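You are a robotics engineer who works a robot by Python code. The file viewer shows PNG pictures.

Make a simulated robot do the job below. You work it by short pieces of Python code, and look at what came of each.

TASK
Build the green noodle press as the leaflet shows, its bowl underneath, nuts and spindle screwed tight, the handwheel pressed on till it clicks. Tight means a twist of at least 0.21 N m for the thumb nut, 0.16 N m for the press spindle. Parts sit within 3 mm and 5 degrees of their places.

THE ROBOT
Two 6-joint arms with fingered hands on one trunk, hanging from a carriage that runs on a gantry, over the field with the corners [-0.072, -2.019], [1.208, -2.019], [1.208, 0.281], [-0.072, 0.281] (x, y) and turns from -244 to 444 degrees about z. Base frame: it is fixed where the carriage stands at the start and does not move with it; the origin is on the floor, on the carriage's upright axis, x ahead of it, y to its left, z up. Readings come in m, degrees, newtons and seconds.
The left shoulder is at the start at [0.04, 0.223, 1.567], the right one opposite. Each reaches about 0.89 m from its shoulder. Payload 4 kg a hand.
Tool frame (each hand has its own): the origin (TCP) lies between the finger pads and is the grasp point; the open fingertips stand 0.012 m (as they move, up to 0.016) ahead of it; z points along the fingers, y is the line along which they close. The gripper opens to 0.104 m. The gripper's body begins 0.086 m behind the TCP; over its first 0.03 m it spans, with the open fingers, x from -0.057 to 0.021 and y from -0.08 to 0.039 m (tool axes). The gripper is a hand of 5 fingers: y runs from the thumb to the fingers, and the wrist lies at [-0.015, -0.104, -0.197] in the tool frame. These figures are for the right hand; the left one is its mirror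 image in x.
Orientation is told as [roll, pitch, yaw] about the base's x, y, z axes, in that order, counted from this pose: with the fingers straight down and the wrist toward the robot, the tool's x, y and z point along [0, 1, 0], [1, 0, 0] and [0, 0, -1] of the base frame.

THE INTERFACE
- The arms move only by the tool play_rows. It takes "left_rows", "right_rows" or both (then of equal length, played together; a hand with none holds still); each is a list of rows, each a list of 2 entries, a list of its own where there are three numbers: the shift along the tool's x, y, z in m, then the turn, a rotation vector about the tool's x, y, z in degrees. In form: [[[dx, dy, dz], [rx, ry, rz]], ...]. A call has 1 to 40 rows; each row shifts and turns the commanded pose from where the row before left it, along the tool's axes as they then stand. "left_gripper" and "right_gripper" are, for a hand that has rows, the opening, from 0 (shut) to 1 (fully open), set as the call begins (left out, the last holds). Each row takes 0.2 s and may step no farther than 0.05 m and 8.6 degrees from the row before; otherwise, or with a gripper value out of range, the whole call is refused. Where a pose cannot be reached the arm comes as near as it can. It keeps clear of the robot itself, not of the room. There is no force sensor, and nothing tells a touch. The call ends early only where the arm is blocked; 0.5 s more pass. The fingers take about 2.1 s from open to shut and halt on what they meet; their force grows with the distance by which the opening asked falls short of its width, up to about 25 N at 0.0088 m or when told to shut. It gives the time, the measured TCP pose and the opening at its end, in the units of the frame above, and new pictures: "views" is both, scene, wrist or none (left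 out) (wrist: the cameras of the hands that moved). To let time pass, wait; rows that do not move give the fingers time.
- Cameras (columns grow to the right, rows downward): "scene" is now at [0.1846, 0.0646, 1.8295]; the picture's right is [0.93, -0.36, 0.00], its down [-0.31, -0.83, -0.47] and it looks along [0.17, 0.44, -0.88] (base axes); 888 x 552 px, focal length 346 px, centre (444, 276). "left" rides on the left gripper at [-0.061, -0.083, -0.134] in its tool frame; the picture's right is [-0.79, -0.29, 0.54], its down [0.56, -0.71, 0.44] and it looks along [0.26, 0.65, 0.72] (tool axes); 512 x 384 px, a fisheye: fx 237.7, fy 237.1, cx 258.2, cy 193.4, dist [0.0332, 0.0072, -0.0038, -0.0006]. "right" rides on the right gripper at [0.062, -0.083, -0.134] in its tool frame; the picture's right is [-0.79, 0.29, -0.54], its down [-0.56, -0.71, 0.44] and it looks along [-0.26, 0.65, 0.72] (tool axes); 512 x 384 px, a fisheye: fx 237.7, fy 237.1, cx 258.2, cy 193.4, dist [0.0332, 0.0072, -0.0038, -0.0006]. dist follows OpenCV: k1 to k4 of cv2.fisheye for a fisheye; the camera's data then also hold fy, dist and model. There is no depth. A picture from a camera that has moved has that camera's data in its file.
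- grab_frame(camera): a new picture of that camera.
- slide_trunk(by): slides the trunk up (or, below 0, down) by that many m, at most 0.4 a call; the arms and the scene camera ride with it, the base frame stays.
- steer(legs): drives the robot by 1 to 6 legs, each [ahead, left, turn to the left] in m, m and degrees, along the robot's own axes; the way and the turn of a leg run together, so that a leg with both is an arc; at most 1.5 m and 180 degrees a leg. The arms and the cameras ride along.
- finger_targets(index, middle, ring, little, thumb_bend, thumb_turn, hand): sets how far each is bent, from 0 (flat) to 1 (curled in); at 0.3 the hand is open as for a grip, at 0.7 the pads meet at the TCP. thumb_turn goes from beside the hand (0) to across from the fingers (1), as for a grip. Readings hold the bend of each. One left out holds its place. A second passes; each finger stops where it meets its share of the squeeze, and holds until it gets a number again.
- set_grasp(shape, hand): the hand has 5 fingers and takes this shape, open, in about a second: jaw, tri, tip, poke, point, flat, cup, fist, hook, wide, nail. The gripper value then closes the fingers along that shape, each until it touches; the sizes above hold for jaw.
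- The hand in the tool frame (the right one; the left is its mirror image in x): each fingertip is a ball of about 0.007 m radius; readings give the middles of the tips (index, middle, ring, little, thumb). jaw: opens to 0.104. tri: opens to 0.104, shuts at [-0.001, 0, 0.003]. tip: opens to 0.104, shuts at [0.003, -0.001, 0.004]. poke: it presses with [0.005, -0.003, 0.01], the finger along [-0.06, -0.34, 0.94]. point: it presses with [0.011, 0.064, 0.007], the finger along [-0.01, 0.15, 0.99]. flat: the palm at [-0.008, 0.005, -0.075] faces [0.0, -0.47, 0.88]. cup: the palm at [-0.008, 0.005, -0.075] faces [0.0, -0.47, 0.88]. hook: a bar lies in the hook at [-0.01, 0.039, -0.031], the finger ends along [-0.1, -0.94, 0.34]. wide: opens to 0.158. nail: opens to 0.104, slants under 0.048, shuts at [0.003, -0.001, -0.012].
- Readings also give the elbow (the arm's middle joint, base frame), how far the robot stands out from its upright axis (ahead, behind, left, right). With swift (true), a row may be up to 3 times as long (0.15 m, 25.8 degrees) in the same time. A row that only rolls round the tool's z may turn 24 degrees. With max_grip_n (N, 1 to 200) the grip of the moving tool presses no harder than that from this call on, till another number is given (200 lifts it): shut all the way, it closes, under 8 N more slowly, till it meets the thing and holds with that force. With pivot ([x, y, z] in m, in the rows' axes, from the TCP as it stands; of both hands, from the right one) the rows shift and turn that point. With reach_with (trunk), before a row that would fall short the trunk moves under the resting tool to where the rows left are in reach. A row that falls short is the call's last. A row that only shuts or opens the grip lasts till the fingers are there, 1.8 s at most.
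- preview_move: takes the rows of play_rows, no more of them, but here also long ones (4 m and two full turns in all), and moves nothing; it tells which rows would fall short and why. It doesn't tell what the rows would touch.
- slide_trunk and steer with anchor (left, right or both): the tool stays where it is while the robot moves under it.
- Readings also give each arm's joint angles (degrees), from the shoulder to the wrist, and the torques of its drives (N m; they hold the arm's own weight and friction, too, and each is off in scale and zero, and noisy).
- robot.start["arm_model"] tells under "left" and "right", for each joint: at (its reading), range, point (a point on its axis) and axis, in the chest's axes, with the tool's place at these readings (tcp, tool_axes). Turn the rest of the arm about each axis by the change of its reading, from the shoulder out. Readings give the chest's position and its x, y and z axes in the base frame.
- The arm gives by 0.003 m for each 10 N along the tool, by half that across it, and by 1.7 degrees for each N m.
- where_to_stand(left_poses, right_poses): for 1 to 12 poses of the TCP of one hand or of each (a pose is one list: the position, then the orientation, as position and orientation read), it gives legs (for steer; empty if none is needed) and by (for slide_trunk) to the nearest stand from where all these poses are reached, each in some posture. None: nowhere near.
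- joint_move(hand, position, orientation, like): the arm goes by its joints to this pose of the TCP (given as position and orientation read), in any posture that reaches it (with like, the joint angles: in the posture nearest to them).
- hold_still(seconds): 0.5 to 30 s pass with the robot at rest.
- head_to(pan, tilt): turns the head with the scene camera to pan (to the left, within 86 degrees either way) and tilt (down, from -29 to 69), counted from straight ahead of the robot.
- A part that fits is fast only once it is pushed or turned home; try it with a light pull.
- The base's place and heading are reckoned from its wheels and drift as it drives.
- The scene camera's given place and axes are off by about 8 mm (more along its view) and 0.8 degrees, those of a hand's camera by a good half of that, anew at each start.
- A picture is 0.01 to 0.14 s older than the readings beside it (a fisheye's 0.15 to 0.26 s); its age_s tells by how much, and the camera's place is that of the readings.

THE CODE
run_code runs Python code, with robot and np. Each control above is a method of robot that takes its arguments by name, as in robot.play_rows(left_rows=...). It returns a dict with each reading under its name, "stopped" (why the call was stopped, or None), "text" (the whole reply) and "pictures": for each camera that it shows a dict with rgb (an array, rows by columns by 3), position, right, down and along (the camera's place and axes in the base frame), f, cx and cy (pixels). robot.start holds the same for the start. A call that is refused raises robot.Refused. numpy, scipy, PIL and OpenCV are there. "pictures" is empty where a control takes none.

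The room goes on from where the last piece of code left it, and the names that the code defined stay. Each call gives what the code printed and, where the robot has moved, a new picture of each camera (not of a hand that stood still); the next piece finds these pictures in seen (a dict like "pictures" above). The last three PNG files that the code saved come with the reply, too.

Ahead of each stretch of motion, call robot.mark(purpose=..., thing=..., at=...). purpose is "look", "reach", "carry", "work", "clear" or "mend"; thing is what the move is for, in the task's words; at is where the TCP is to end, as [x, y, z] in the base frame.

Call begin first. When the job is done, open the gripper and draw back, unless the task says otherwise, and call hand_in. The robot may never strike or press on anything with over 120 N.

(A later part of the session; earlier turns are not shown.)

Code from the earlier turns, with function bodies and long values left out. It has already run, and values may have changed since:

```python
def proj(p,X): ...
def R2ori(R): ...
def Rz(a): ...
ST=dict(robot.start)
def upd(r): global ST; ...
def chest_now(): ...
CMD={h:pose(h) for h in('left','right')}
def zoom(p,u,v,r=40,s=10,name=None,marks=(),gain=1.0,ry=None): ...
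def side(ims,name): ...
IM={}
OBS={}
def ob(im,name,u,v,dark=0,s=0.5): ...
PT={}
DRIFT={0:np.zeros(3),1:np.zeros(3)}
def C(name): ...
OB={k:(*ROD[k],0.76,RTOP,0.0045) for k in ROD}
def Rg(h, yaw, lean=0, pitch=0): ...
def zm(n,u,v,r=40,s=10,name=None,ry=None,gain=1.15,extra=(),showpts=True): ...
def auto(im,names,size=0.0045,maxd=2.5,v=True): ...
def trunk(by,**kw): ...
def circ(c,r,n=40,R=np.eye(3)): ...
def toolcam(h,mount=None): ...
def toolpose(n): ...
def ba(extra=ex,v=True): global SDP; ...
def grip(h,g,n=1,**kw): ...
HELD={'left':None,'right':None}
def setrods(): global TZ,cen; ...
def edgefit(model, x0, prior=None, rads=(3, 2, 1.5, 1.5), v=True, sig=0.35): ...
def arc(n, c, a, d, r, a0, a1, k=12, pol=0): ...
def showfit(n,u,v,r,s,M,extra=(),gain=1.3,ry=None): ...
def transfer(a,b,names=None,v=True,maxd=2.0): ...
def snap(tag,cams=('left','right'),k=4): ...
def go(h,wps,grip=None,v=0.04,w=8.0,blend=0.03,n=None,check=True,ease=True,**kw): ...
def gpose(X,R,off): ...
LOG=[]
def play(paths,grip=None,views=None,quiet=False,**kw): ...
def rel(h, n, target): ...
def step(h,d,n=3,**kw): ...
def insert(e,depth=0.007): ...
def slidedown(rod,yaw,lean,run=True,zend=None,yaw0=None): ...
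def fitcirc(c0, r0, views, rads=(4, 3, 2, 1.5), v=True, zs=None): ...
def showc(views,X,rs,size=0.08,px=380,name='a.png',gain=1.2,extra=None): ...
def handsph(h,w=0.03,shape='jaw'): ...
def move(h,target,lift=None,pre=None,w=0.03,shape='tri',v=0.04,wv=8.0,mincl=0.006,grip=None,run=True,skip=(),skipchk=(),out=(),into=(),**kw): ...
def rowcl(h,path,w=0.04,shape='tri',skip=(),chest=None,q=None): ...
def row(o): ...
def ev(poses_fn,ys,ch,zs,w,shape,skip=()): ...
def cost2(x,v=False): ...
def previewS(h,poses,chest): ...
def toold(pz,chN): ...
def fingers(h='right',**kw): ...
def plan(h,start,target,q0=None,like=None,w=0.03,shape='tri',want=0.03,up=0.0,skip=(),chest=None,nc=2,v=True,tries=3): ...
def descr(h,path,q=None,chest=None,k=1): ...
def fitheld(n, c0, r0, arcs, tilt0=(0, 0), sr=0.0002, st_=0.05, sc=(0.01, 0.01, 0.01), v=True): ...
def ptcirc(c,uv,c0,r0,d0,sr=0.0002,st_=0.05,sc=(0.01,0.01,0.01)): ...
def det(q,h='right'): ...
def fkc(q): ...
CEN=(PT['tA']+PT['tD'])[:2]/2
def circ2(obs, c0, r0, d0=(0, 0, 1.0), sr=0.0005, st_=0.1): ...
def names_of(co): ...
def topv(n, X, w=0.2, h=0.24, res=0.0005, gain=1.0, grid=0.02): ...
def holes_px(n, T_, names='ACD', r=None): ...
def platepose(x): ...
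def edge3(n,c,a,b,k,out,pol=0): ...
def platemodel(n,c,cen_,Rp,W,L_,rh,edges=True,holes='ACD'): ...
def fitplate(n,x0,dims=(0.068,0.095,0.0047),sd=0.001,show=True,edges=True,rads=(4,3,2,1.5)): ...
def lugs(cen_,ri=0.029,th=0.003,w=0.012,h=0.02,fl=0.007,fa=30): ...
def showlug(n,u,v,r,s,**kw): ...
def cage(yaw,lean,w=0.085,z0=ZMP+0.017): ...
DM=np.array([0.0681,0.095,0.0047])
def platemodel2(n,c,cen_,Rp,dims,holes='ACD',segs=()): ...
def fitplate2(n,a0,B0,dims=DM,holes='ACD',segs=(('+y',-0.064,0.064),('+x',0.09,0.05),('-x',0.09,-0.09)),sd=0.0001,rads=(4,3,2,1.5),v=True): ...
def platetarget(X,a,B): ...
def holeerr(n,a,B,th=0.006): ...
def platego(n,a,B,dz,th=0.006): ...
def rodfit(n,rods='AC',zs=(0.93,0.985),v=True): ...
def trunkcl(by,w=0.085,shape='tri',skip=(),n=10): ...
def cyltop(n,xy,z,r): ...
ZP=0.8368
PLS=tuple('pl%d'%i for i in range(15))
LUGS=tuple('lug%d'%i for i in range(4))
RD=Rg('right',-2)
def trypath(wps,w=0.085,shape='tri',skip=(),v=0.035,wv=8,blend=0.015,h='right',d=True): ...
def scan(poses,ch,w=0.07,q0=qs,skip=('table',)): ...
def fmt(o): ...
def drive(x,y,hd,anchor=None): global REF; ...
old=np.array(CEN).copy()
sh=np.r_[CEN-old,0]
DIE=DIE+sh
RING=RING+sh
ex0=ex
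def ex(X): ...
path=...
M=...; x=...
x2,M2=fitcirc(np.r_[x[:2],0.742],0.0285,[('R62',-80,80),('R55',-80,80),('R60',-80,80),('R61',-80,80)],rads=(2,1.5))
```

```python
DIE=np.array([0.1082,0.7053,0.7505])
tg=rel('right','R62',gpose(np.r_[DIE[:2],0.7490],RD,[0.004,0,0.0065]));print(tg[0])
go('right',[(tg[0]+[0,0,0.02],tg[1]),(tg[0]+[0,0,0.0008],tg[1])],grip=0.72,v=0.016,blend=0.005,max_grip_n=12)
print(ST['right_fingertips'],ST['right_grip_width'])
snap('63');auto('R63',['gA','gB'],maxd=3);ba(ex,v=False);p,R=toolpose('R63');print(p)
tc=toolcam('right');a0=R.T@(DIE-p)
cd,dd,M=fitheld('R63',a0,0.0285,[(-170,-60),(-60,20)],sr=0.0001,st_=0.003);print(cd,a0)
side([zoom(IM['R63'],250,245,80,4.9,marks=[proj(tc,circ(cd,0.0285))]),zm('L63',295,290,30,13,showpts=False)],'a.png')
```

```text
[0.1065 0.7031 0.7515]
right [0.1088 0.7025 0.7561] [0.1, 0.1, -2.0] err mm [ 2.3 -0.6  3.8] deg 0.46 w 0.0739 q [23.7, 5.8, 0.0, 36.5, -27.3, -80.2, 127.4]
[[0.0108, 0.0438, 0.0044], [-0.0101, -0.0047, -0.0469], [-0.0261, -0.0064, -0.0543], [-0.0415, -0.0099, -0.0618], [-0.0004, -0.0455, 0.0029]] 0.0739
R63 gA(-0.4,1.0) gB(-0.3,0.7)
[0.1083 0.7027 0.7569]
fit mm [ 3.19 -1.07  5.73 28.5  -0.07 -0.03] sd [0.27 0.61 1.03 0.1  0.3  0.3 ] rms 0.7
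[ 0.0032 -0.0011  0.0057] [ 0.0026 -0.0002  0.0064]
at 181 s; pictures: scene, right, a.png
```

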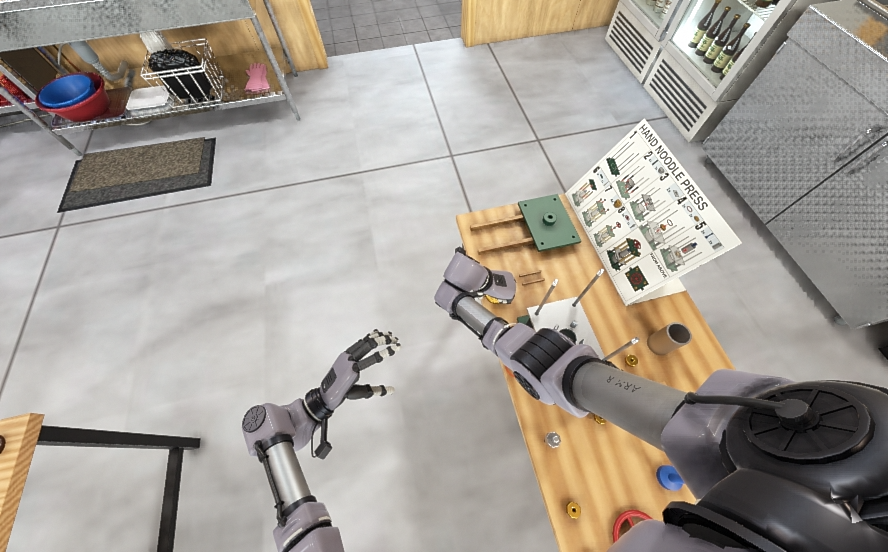

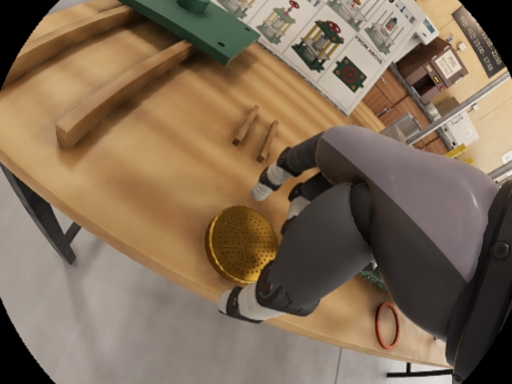

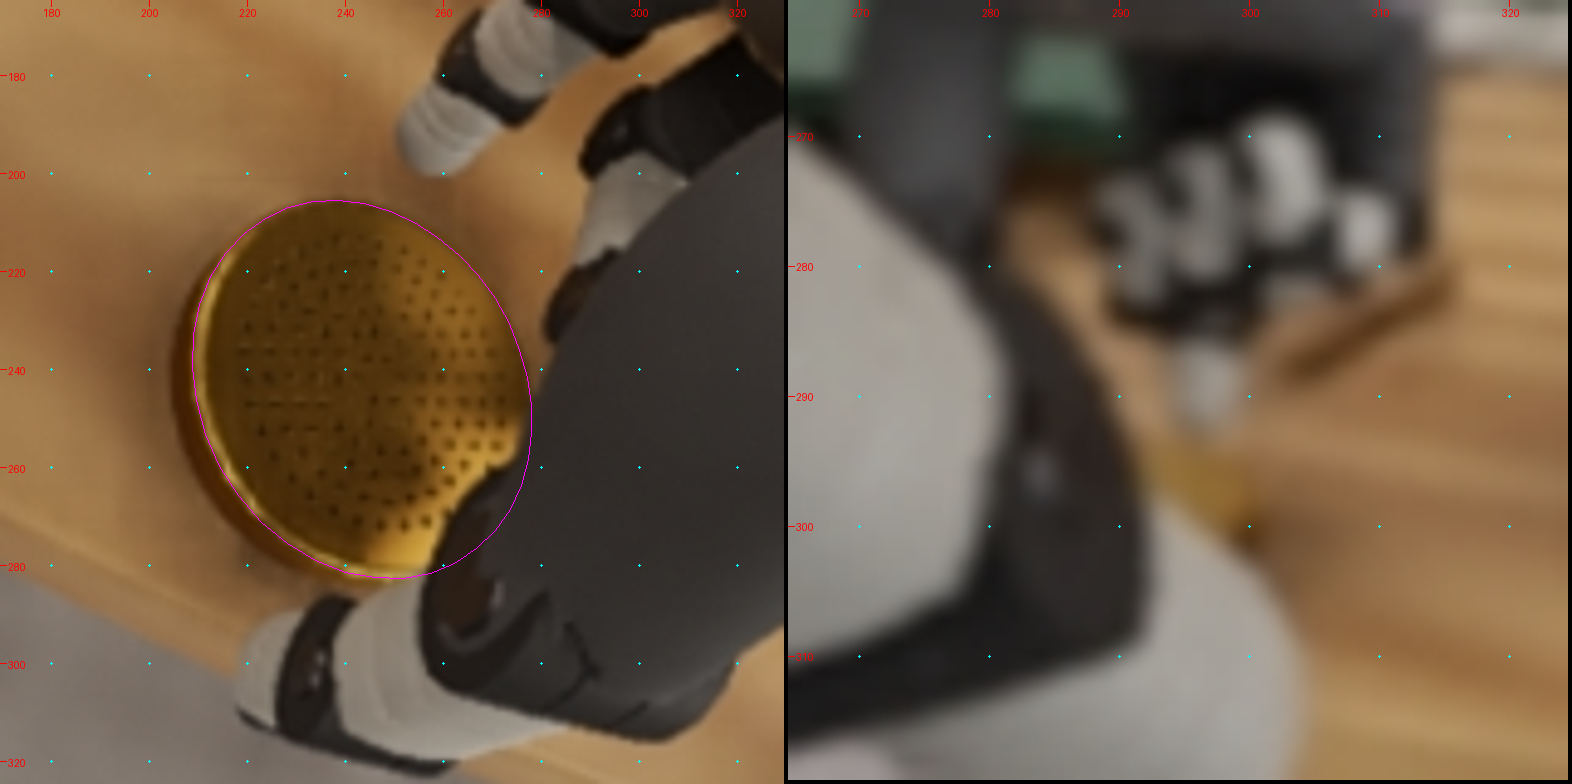

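```python
step('right',[-0.0003,-0.0012,-0.0036],2);print(ST['right_fingertips'],ST['right_joint torques'],LOG[-2]['tq'])
grip('right',0.0,n=2,max_grip_n=12)
robot.mark(purpose='carry',thing='die',at=[float(CEN[0]),float(CEN[1]-0.004),0.85])
step('right',[0,0,0.014],3);print(ST['right_fingertips'],ST['right_grip_width'])
snap('64')
side([zoom(IM['R64'],250,245,80,4.9,marks=[proj(tc,circ(cd,0.0285))]),zm('L64',295,290,30,13,showpts=False)],'a.png')
```

```text
right [0.1081 0.7    0.753 ] [0.1, 0.1, -2.0] err mm [ 1.9 -1.9  4.3] deg 0.46 w 0.0739 q [23.5, 5.7, 0.0, 36.0, -27.4, -79.7, 127.8]
[[0.0108, 0.0438, 0.0044], [-0.0101, -0.0047, -0.0469], [-0.0261, -0.0064, -0.0543], [-0.0415, -0.0099, -0.0618], [-0.0004, -0.0455, 0.0029]] [13.77, 3.85, -0.12, 5.25, -1.27, -0.32, 0.36] [13.82  3.02 -0.66  5.87 -1.37 -0.34  0.44]
w 0.049 tips [[0.0073, 0.0301, 0.0035], [-0.0104, -0.0038, -0.0558], [-0.027, -0.0062, -0.0621], [-0.0415, -0.0094, -0.0677], [-0.0015, -0.0354, 0.003]] bend [0.52, 0.98, 1.0, 1.0, 0.51, 1.0] t 183.9
right [0.1063 0.6991 0.765 ] [0.0, 0.1, -2.0] err mm [ 0.1 -2.8  2.3] deg 0.54 w 0.049 q [21.6, 5.8, 0.0, 42.0, -26.9, -83.3, 125.9]
[[0.0073, 0.0301, 0.0035], [-0.0098, -0.0025, -0.0589], [-0.0269, -0.0054, -0.0655], [-0.0428, -0.0066, -0.0703], [-0.0015, -0.0354, 0.003]] 0.049
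at 185 s; pictures: scene, right, a.png
```

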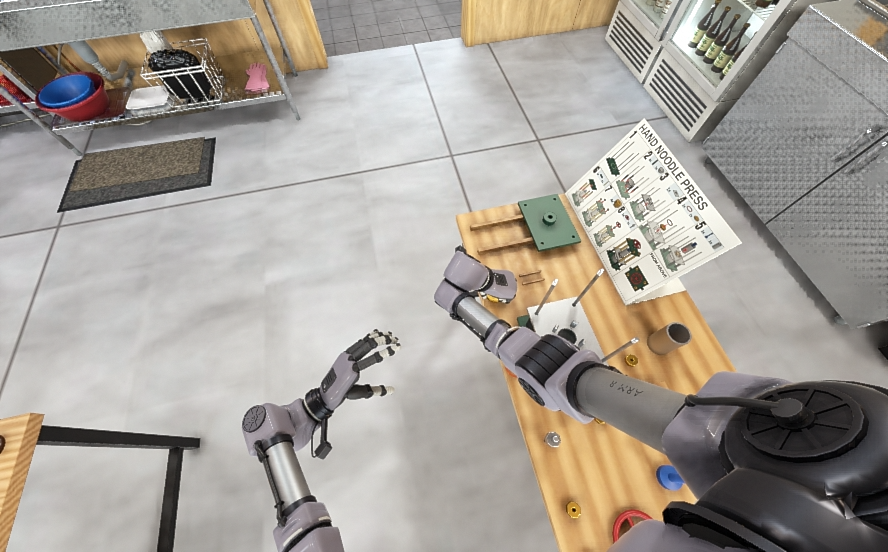

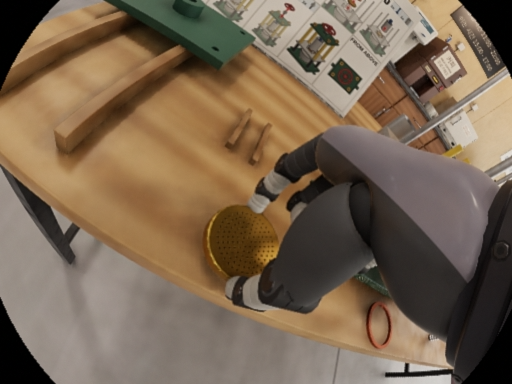

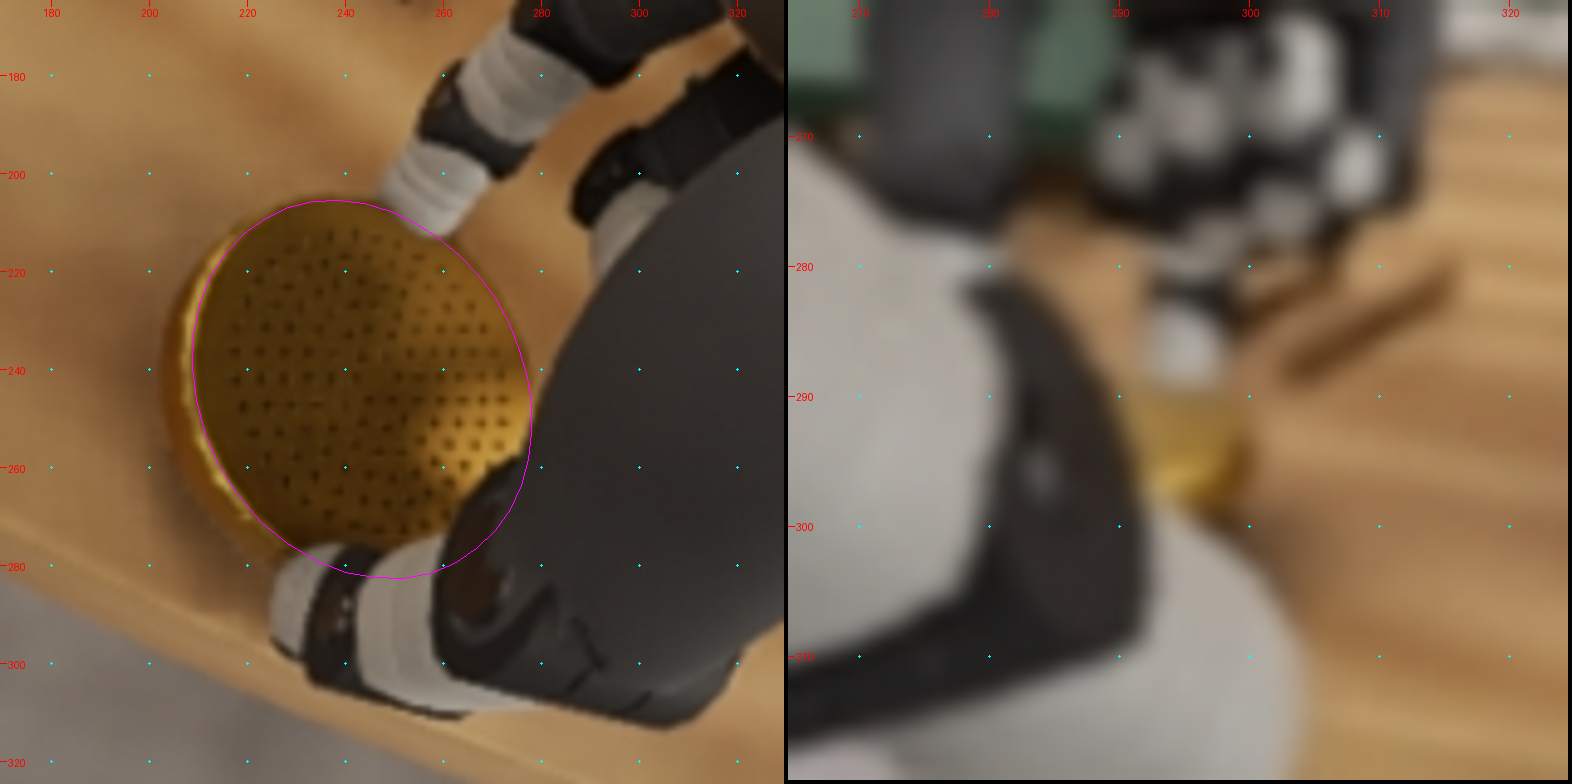

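```python
def fitdisc(n,c0,d0=(0,0,-1.),r=0.0285,th=0.0095,top=((-175,-95),(125,170)),bot=((-75,45),),rads=(3,2,1.5,1.5),st_=0.1):
    tc=toolcam('right');d0=np.array(d0,float)
    def dd(x): d=d0+[x[3]*10,x[4]*10,0];return d/np.linalg.norm(d)
    def model(x):
        d=dd(x);return sum([arc(n,tc,x[:3],d,r,a,b,max(6,int((b-a)/6))) for a,b in top],[])+sum([arc(n,tc,x[:3]-d*th,d,r,a,b,max(6,int((b-a)/6))) for a,b in bot],[])
    x=edgefit(model,np.r_[c0,0,0],prior=lambda y:np.r_[y[3:5]*10/st_,(y[:3]-c0)/0.004],rads=rads)
    print('tilt',np.degrees(dd(x)[:2]).round(1));return x[:3],dd(x),model(x)
c1,d1,M1=fitdisc('R63',cd,top=((-175,-95),(140,175)),bot=((-75,60),))
c2,d2,M2=fitdisc('R64',cd+[0.001,0,-0.002],top=((-125,-95),(-200,-165)),bot=((-75,40),))
side([showfit('R63',242,245,48,8,M1),showfit('R64',242,245,48,8,M2)],'a.png')
```

```text
fit mm [ 2.79 -0.59  5.64 -0.87  2.28] sd [0.28 0.55 1.12 1.35 2.13] rms 0.93
tilt [-0.5  1.3]
fit mm [ 2.16  1.07  4.87 -1.89  6.58] sd [0.37 0.89 1.59 1.43 2.44] rms 0.94
tilt [-1.1  3.8]
at 185 s; pictures: a.png
```

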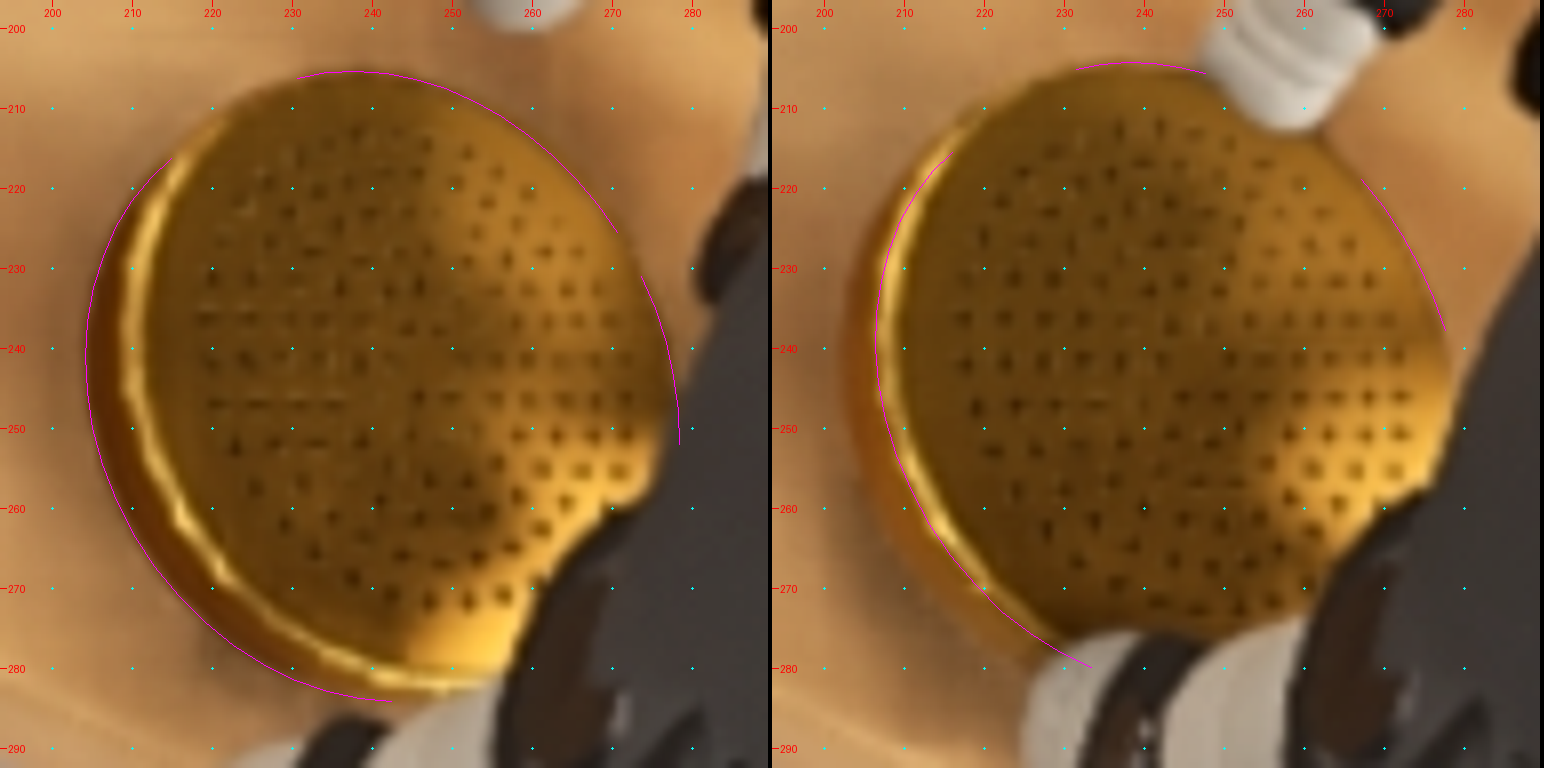

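```python
dc=np.array([0.004,-0.0028,0.0022]);RD=Rg('right',-4)
HELD['right']=np.array([[dc[0]+0.024*np.cos(a),dc[1]+0.024*np.sin(a),dc[2]+0.005,0.006] for a in np.linspace(0,6.28,16)])
tg=gpose(np.r_[CEN,0.864+0.0095+0.010],RD,dc);tg=(tg[0]-[0.002,-0.001,0.002],tg[1]);print(tg[0])
path=trypath([(np.array([0.10,0.695,0.82]),RD),(np.array([0.08,0.63,0.868]),RD),(np.array([0.085,0.532,0.878]),Rg('right',-1)),(np.array([0.155,0.520,0.888]),Rg('right',-2)),tg],w=0.052)
```

```text
[0.2185 0.5131 0.8837]
chk right n 14 err 0.0000 margin 3 step 10 clear 0.009 lug3 row 12 end [ -23.   16.    0.  112.  -16. -111.  123.] held 0.006 lug1 row 13 | every row is in reach
22:table 41:pl4 45:C 39:C 37:C 29:C 28:C 37:pl3 26:A 14:lug1 13:A 9:lug3 9:lug3 9:lug3
[0.105 0.7   0.776] [ 0. -0. -2.] [ 21.   6.  45. -27. -86. 125.]
[0.102 0.697 0.801] [ 0. -0. -3.] [ 19.   6.  54. -26. -92. 123.]
[0.096 0.683 0.829] [ 0.  0. -4.] [ 15.   5.  64. -27. -99. 121.]
[0.089 0.658 0.847] [ 0.  0. -4.] [  11.    3.   73.  -29. -104.  120.]
[0.081 0.632 0.865] [ 0.  0. -4.] [   7.    1.   81.  -31. -108.  118.]
[0.081 0.601 0.871] [ 0.  0. -3.] [   3.   -1.   88.  -34. -109.  116.]
[0.083 0.569 0.874] [ 0.  0. -2.] [  -2.   -4.   94.  -37. -109.  114.]
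[0.087 0.537 0.878] [ 0.  0. -1.] [  -8.   -6.  100.  -40. -109.  113.]
[0.116 0.527 0.882] [ 0.  0. -1.] [ -11.   -3.  104.  -36. -110.  113.]
[0.148 0.521 0.887] [ 0.  0. -2.] [ -15.    2.  108.  -31. -111.  114.]
[0.18  0.517 0.886] [ 0.  0. -3.] [ -18.    8.  110.  -25. -112.  118.]
[0.206 0.515 0.885] [ 0.  0. -4.] [ -21.   13.  112.  -19. -111.  121.]
[0.216 0.513 0.884] [ 0.  0. -4.] [ -22.   15.  112.  -17. -111.  123.]
[0.219 0.513 0.884] [ 0.  0. -4.] [ -23.   16.  112.  -16. -111.  123.]
at 185 s; pictures: scene
```

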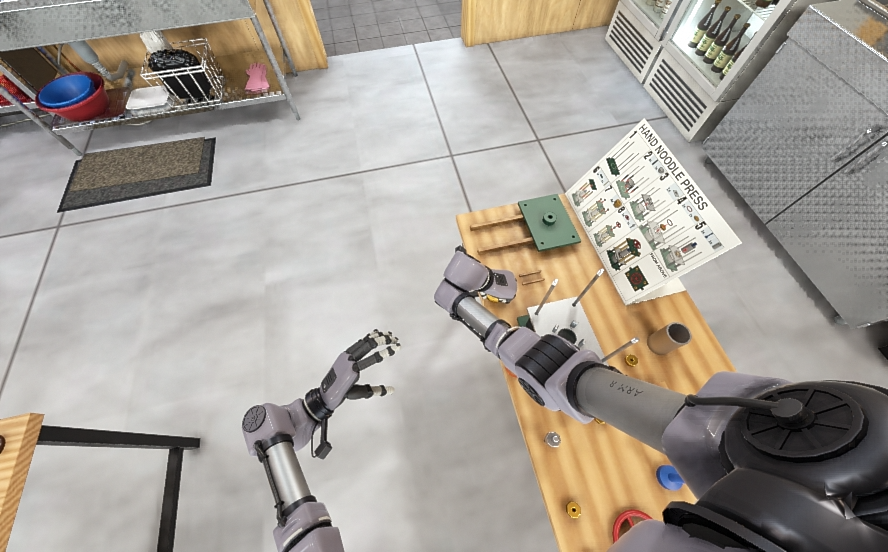

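```python
play({'right':path})
snap('65');transfer('L62','L65');auto('R65',['gA','gB','boss'],maxd=3);ba(ex,v=False)
side([zm('R65',220,215,168,2.35),zm('L65',385,245,50,7.8,showpts=False)],'a.png')
```

```text
right [0.2212 0.5125 0.8873] [0.0, 0.5, -3.8] err mm [ 2.7 -0.6  3.6] deg 0.54 w 0.0488 q [-23.3, 16.4, 0.0, 113.2, -14.7, -111.3, 123.6]
L65 bC(0.6,0.1) bA(-0.1,0.1)
R65 gA(0.4,0.4) gB(0.3,0.4) boss MISS
at 188 s; pictures: scene, right, a.png
```

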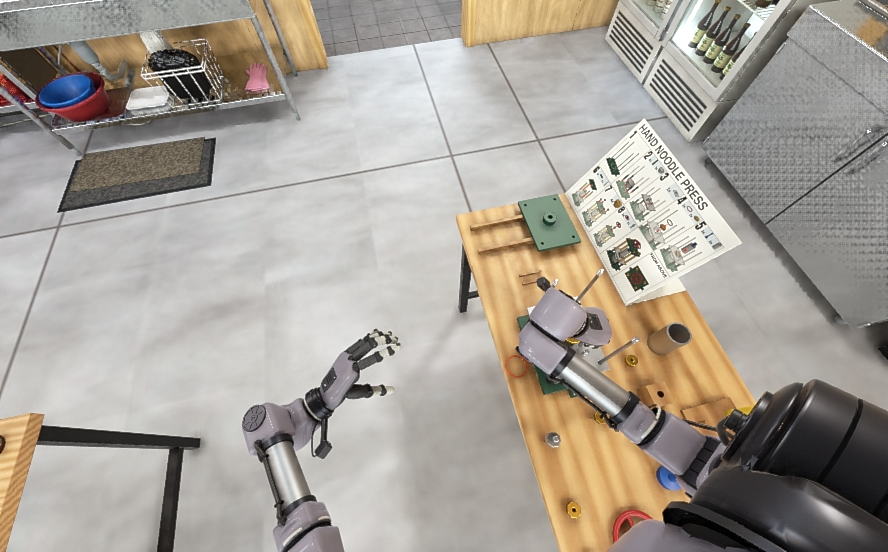

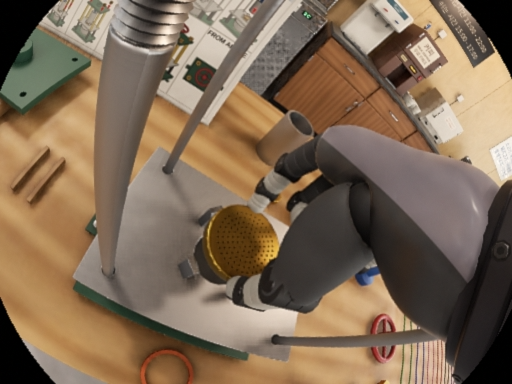

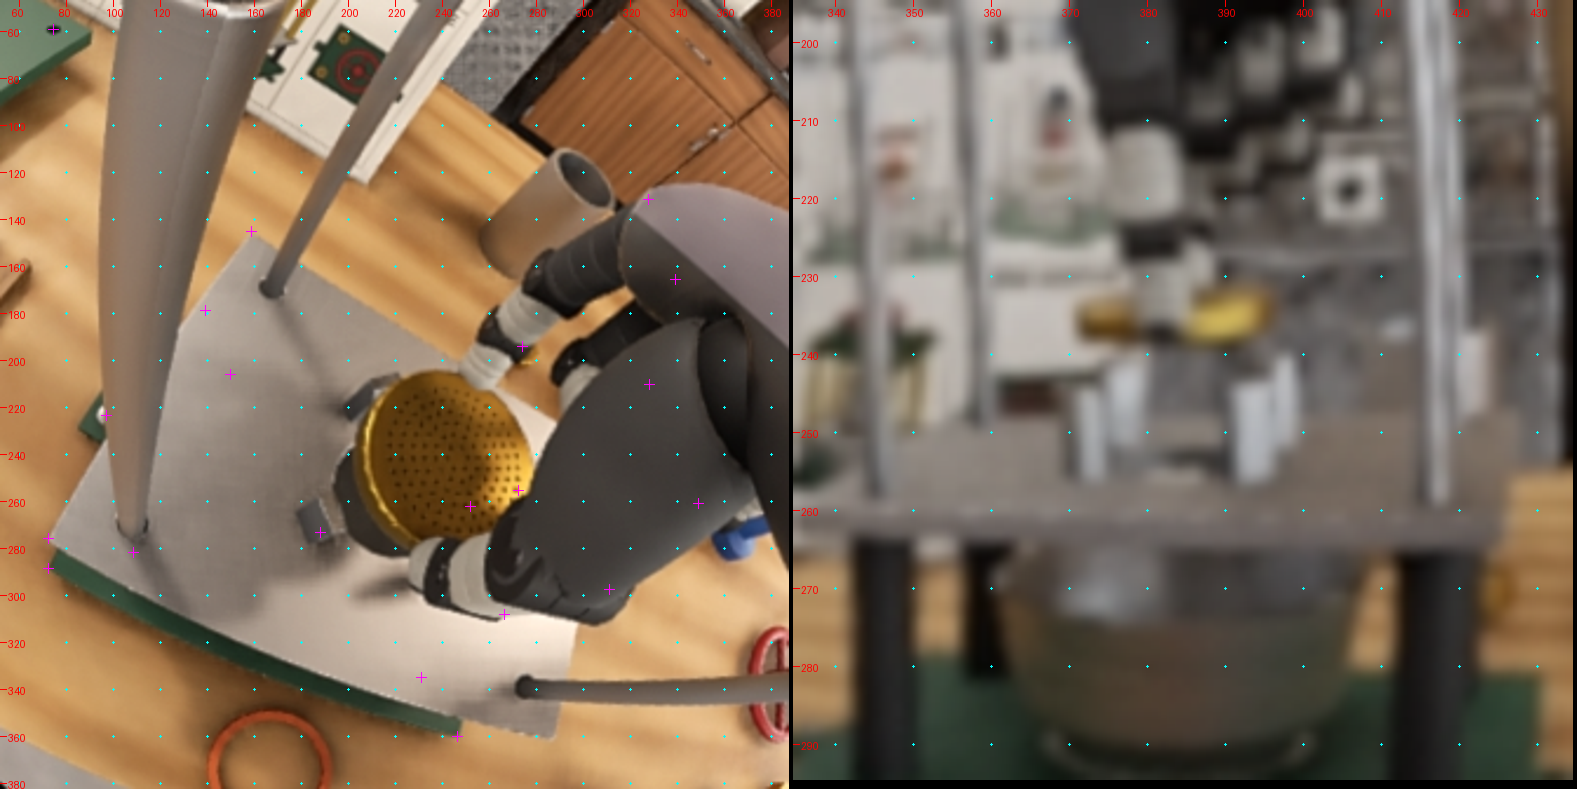

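```python
def fitseat(n,segs,hole=((-60,40),),v=True):
    # the seated middle plate's offset (x,y,z,yaw) as seen in picture n
    c=C(n);c0=np.r_[CEN,ZP]
    def model(x):
        Rp=Rz(np.degrees(x[3]*10));M=platemodel2(n,c,c0+x[:3],Rp,DM,'',segs)
        for a,b in hole: M+=arc(n,c,c0+x[:3],np.array([0,0,1.]),x[4],a,b,16,pol=1)
        return M
    x=edgefit(model,[0,0,0,0,0.022],prior=lambda y:np.r_[y[:3]/0.003,y[3]*10/0.01,(y[4]-0.022)/0.0003],rads=(3,2,1.5,1.5),v=v);return c0+x[:3],model(x)
SG2=(('+y',-0.064,-0.048),('+y',0.0,0.064),('+x',0.09,0.03),('-x',0.09,-0.09),('-y',-0.064,-0.055),('-y',-0.035,-0.02))
pc,M=fitseat('R65',SG2,hole=((-20,60),));p,R=toolpose('R65')
print('plate',pc,'die top',p+R@dc,'diff',(p+R@dc-pc)*1e3)
tc=toolcam('right')
side([showfit('R65',185,255,120,3.3,M,extra=[proj(tc,circ(dc,0.0285))]),zoom(IM['R65'],235,245,56,7,marks=[proj(tc,circ(dc,0.0285)),proj(tc,circ(dc+[0,0,0.0095],0.0285))])],'a.png')
```

```text
fit mm [ 0.35  0.16  1.27 -0.02 22.61] sd [0.05 0.08 0.15 0.08 0.11] rms 0.75
plate [0.2184 0.5165 0.8381] die top [0.2185 0.5168 0.8853] diff [ 0.1437  0.3383 47.1974]
at 188 s; pictures: a.png
```

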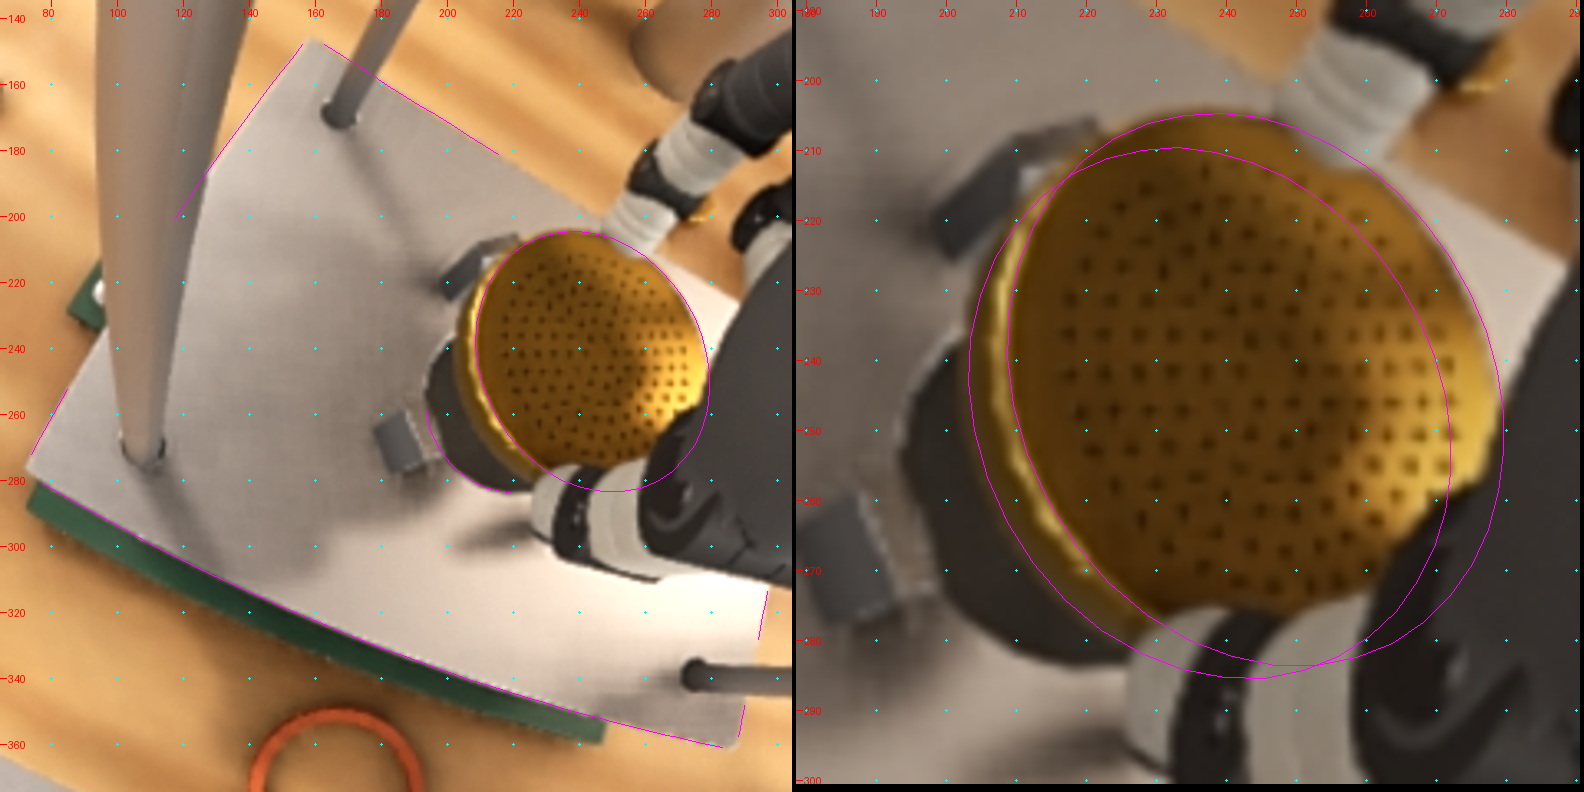

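```python
ZP=0.8378
p,R=CMD['right'];l=np.array([0.0002,-0.0007,0])
play({'right':[(p+l-[0,0,d],R) for d in(0.005,0.012,0.019,0.026,0.032,0.036,0.0385)]});print(ST['right_joint torques'],LOG[-2]['tq'],ST['right_fingertips'])
snap('66');transfer('R65','R66',names=['gA','gB']);ba(ex,v=False);pc,M=fitseat('R66',(('+y',-0.064,-0.05),('+y',0.02,0.064),('+x',0.09,0.05),('-x',0.09,-0.09)),hole=());p,R=toolpose('R66')
print('plate',pc,'diff',(p+R@dc-pc)*1e3)
side([zoom(IM['R66'],235,245,65,6,marks=[proj(C('R66'),circ(pc+[0,0,0.0095],0.0285))]),zm('L66',385,250,30,13,showpts=False)],'a.png')
```

```text
right [0.2209 0.5098 0.8505] [-0.1, 0.5, -3.9] err mm [ 2.2 -2.6  5.3] deg 0.52 w 0.0491 q [-22.5, 14.3, 0.0, 106.0, -16.4, -104.9, 124.5]
[1.37, 5.39, -0.19, 6.31, -1.24, -0.03, 0.38] [ 2.3   5.8   0.06  6.46 -1.62 -0.35  0.39] [[0.0077, 0.0292, 0.0036], [-0.0098, -0.0025, -0.0589], [-0.0269, -0.0054, -0.0655], [-0.0428, -0.0066, -0.0703], [0.0, -0.035, 0.0031]]
R66 gA(-0.2,1.4) gB(-0.2,1.3)
fit mm [-0.23  0.06  0.13 -0.12 22.  ] sd [0.05 0.11 0.3  0.08 0.3 ] rms 0.49
plate [0.2178 0.5164 0.8379] diff [ 0.7978 -0.7349 10.9448]
at 190 s; pictures: scene, right, a.png
```

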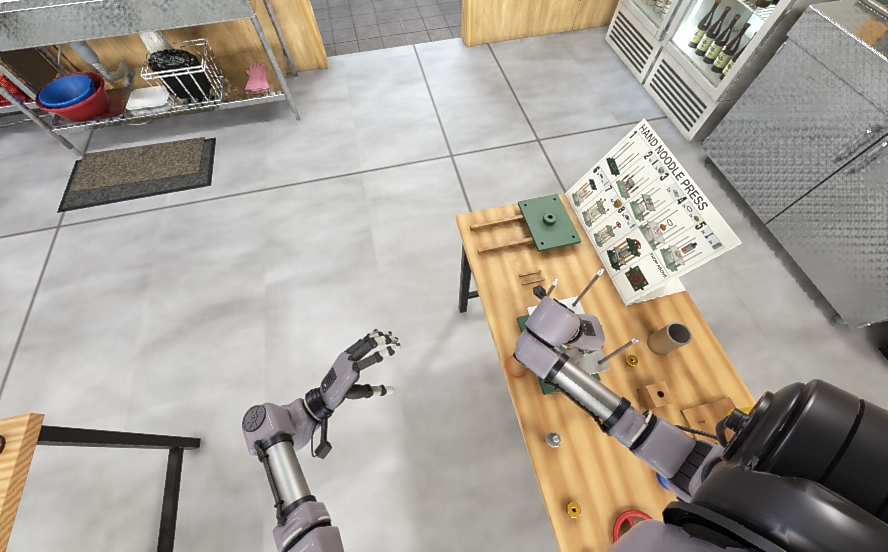

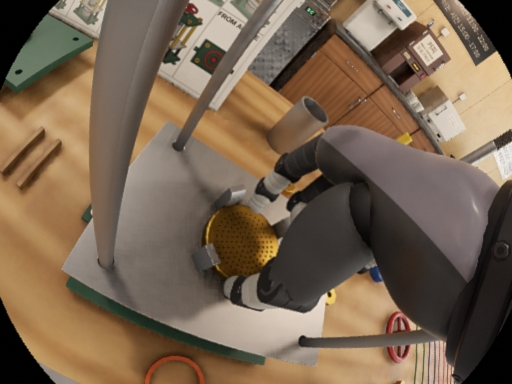

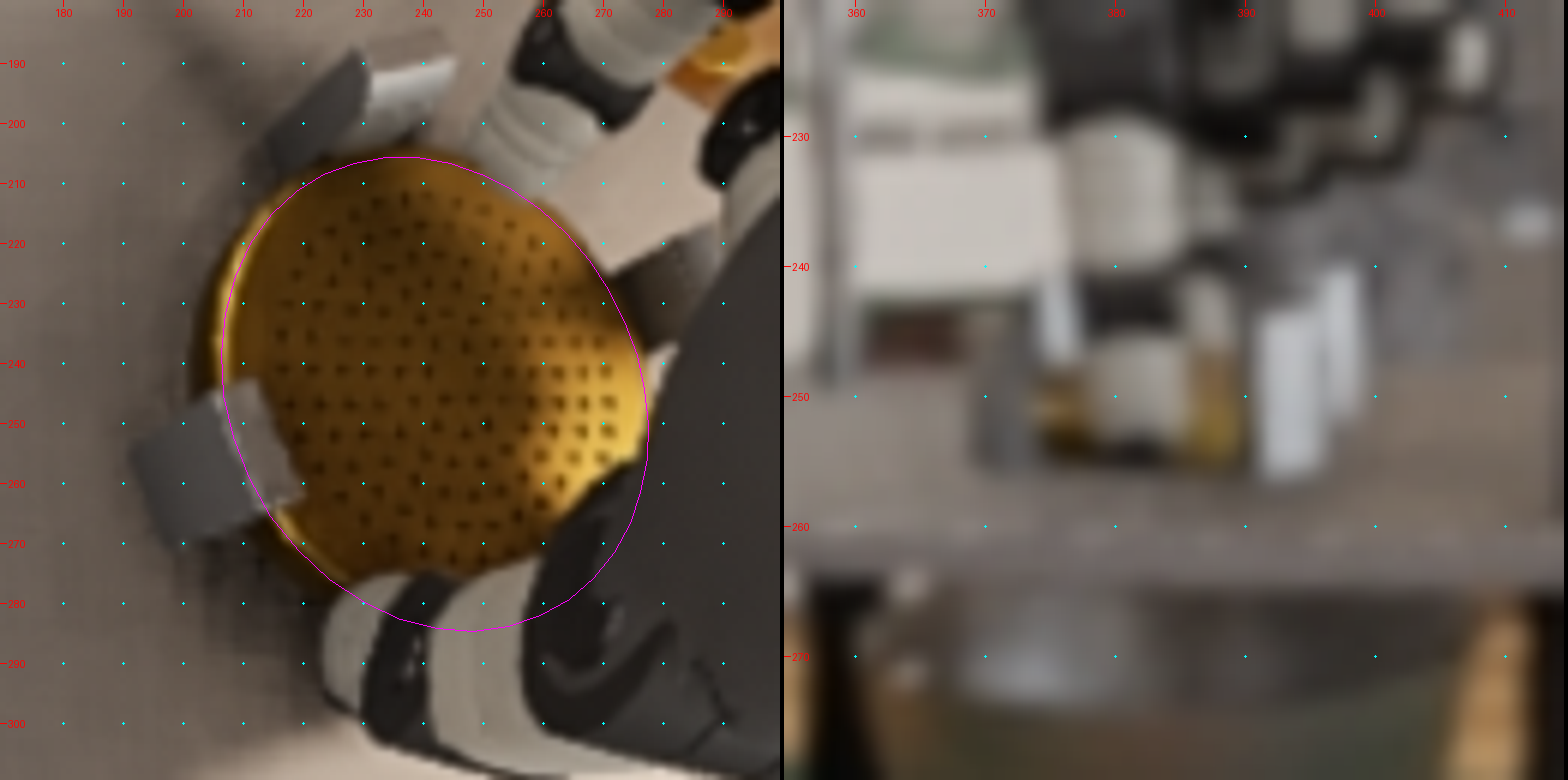

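```python
HELD['right']=None;OB['die']=(CEN[0],CEN[1],0.83,ZP+0.0095,0.0285)
x,M=fitcirc(RING,0.0287,[('R58',0,350),('R60',0,350),('R61',0,350),('R65',100,260),('R62',0,350)],rads=(2,1.5));
xi,M=fitcirc(RING,0.0243,[('R58',0,350),('R60',0,350),('R61',0,350),('R65',100,260)],rads=(2,1.5));
RING=np.r_[(x[:2]+xi[:2])/2,0.7444];RB=0.0265;YR=-42
bp=RING-Rz(YR)@[RB,0,0];print(RING,bp)
p,R=CMD['right']
path=trypath([(p+[0,0.001,0.04],R),(np.array([0.155,0.520,0.888]),Rg('right',-2)),(np.array([0.085,0.525,0.875]),Rg('right',-4)),(np.r_[bp[:2]+[-0.002,-0.002],0.785],Rg('right',YR))],w=0.07,skip=LUGS+('die',)+PLS[6:9])
print(fmt(scan([(np.r_[bp[:2],0.733],Rg('right',YR))],np.array(chest_now()))),previewS('right',[path[-1],(np.r_[bp[:2],0.733],Rg('right',YR))],chest_now()))
```

```text
fit mm [100.63 495.75 742.43  29.22] sd [0.05 0.07 0.18 0.05] rms 0.84
fit mm [100.63 495.33 740.48  25.36] sd [0.1  0.38 1.92 0.21] rms 0.61
[0.1006 0.4955 0.7444] [0.0809 0.5133 0.7444]
chk right n 13 err 0.0000 margin 1 step 9 clear 0.010 C row 0 end [  -0.   -2.    0.   79.  -14. -114.  160.]  | every row is in reach
9:C 11:A 13:A 14:A 20:A 29:pl2 17:pl2 12:pl2 11:pl2 11:pl1 12:pl1 14:pl1 14:pl1
[0.219 0.513 0.858] [ 0.  0. -4.] [ -22.   14.  107.  -17. -107.  124.]
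[0.214 0.514 0.882] [ 0.  0. -4.] [ -22.   15.  112.  -17. -111.  123.]
[0.184 0.517 0.887] [ 0.  0. -3.] [ -19.    9.  111.  -24. -112.  118.]
[0.152 0.52  0.887] [ 0.  0. -2.] [ -15.    3.  108.  -30. -111.  115.]
[0.121 0.522 0.882] [ 0.  0. -3.] [ -12.   -2.  105.  -36. -110.  114.]
[0.09  0.524 0.875] [ 0.  0. -4.] [  -9.   -7.  100.  -39. -110.  116.]
[0.084 0.522 0.857] [  0.   0. -12.] [  -7.   -6.   96.  -36. -112.  124.]
[0.083 0.52  0.84 ] [  0.   0. -19.] [  -5.   -6.   92.  -32. -113.  133.]
[0.081 0.517 0.823] [  0.   0. -26.] [  -4.   -4.   88.  -27. -114.  141.]
[0.08  0.514 0.806] [  0.   0. -33.] [  -2.   -3.   84.  -21. -114.  150.]
[0.079 0.512 0.792] [  0.   0. -39.] [  -1.   -2.   81.  -17. -114.  157.]
[0.079 0.512 0.787] [  0.   0. -41.] [  -0.   -2.   79.  -15. -114.  159.]
[0.079 0.511 0.785] [  0.   0. -42.] [  -0.   -2.   79.  -14. -114.  160.]
-1,65,-103,162 c99 OK
at 190 s; pictures: scene
```

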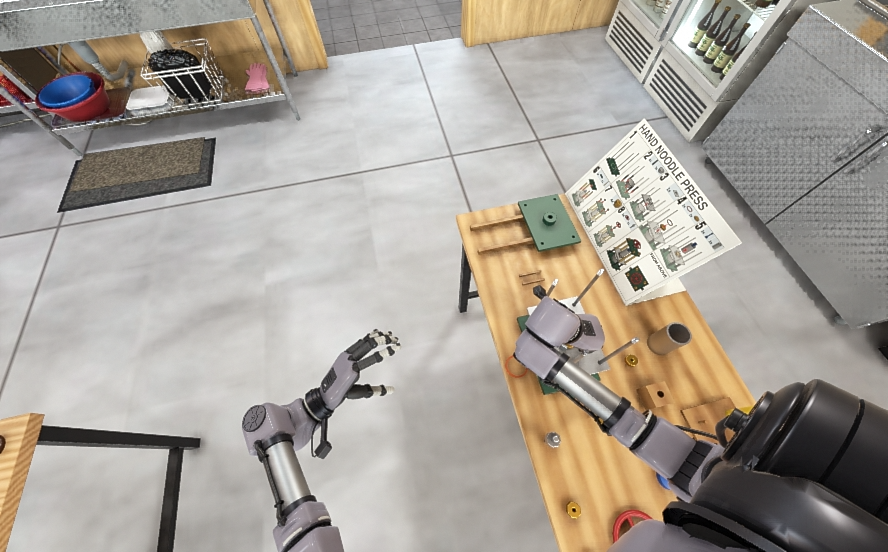

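```python
step('right',[0,0.0005,-0.0015],1)
robot.mark(purpose='clear',thing='die',at=[0.219,0.513,0.885])
grip('right',0.68,n=2)
trunk(0.033)
robot.mark(purpose='reach',thing='O-ring',at=[float(bp[0]),float(bp[1]),0.735])
path=trypath([(np.array([0.155,0.520,0.886]),Rg('right',-2)),(np.array([0.08,0.525,0.872]),Rg('right',-4)),(np.r_[bp[:2]+[-0.003,-0.001],0.782],Rg('right',YR))],w=0.07,skip=LUGS+('die',)+PLS[6:9],d=False)
play({'right':path})
r=upd(robot.set_grasp(shape='nail',hand='right'));print(ST['right_fingertips'],ST['right_bend'],ST['right_grip_width'])
snap('67');
side([zm('R67',256,192,190,2.05,ry=190),zm('L67',380,280,60,6.5,showpts=False)],'a.png')
```

```text
right [0.221  0.5099 0.85  ] [0.0, 0.4, -3.8] err mm [ 2.3 -3.   6.3] deg 0.45 w 0.0492 q [-22.5, 14.3, 0.0, 105.9, -16.4, -104.7, 124.6]
w 0.0743 tips [[0.0082, 0.0433, 0.0038], [-0.0113, -0.0038, -0.0468], [-0.0265, -0.0062, -0.0558], [-0.042, -0.0099, -0.0616], [0.0004, -0.0459, 0.0034]] bend [0.42, 0.93, 0.95, 0.96, 0.41, 0.99] t 192.6
trunk [-0.0665, 0.117, 1.436] 0.03299999999999992
left [-0.1949  0.5183  0.9672] [-50.2, -50.7, 63.7] err mm [0.  2.5 1.1] deg 0.16 w 0.1037 q [19.8, -8.2, 0.0, 55.2, 90.2, -90.9, -75.2]
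right [0.2214 0.5117 0.8805] [0.0, 0.4, -3.9] err mm [ 2.7 -1.2  3.8] deg 0.41 w 0.0724 q [-22.4, 14.0, 0.0, 105.4, -16.6, -104.3, 124.6]
chk right n 12 err 0.0000 margin 7 step 8 clear 0.011 A row 0 end [   2.   -2.    0.   70.  -13. -107.  162.]  | every row is in reach
11:A 13:A 14:A 22:A 29:pl2 19:pl2 14:pl2 12:pl2 13:pl2 14:pl1 16:pl1 17:pl1
right [0.0807 0.5109 0.7844] [-0.1, 0.1, -42.0] err mm [ 2.8 -1.4  2.4] deg 0.14 w 0.0724 q [1.4, -1.7, 0.0, 71.1, -13.2, -107.6, 161.5]
[[0.0106, 0.0584, 0.0029], [-0.0113, -0.0038, -0.0468], [-0.026, -0.0068, -0.0555], [-0.042, -0.0099, -0.0616], [0.0, -0.0585, 0.0023]] [0.31, 0.93, 0.95, 0.96, 0.34, 0.98] 0.0947
at 198 s; pictures: scene, right, left, a.png
```

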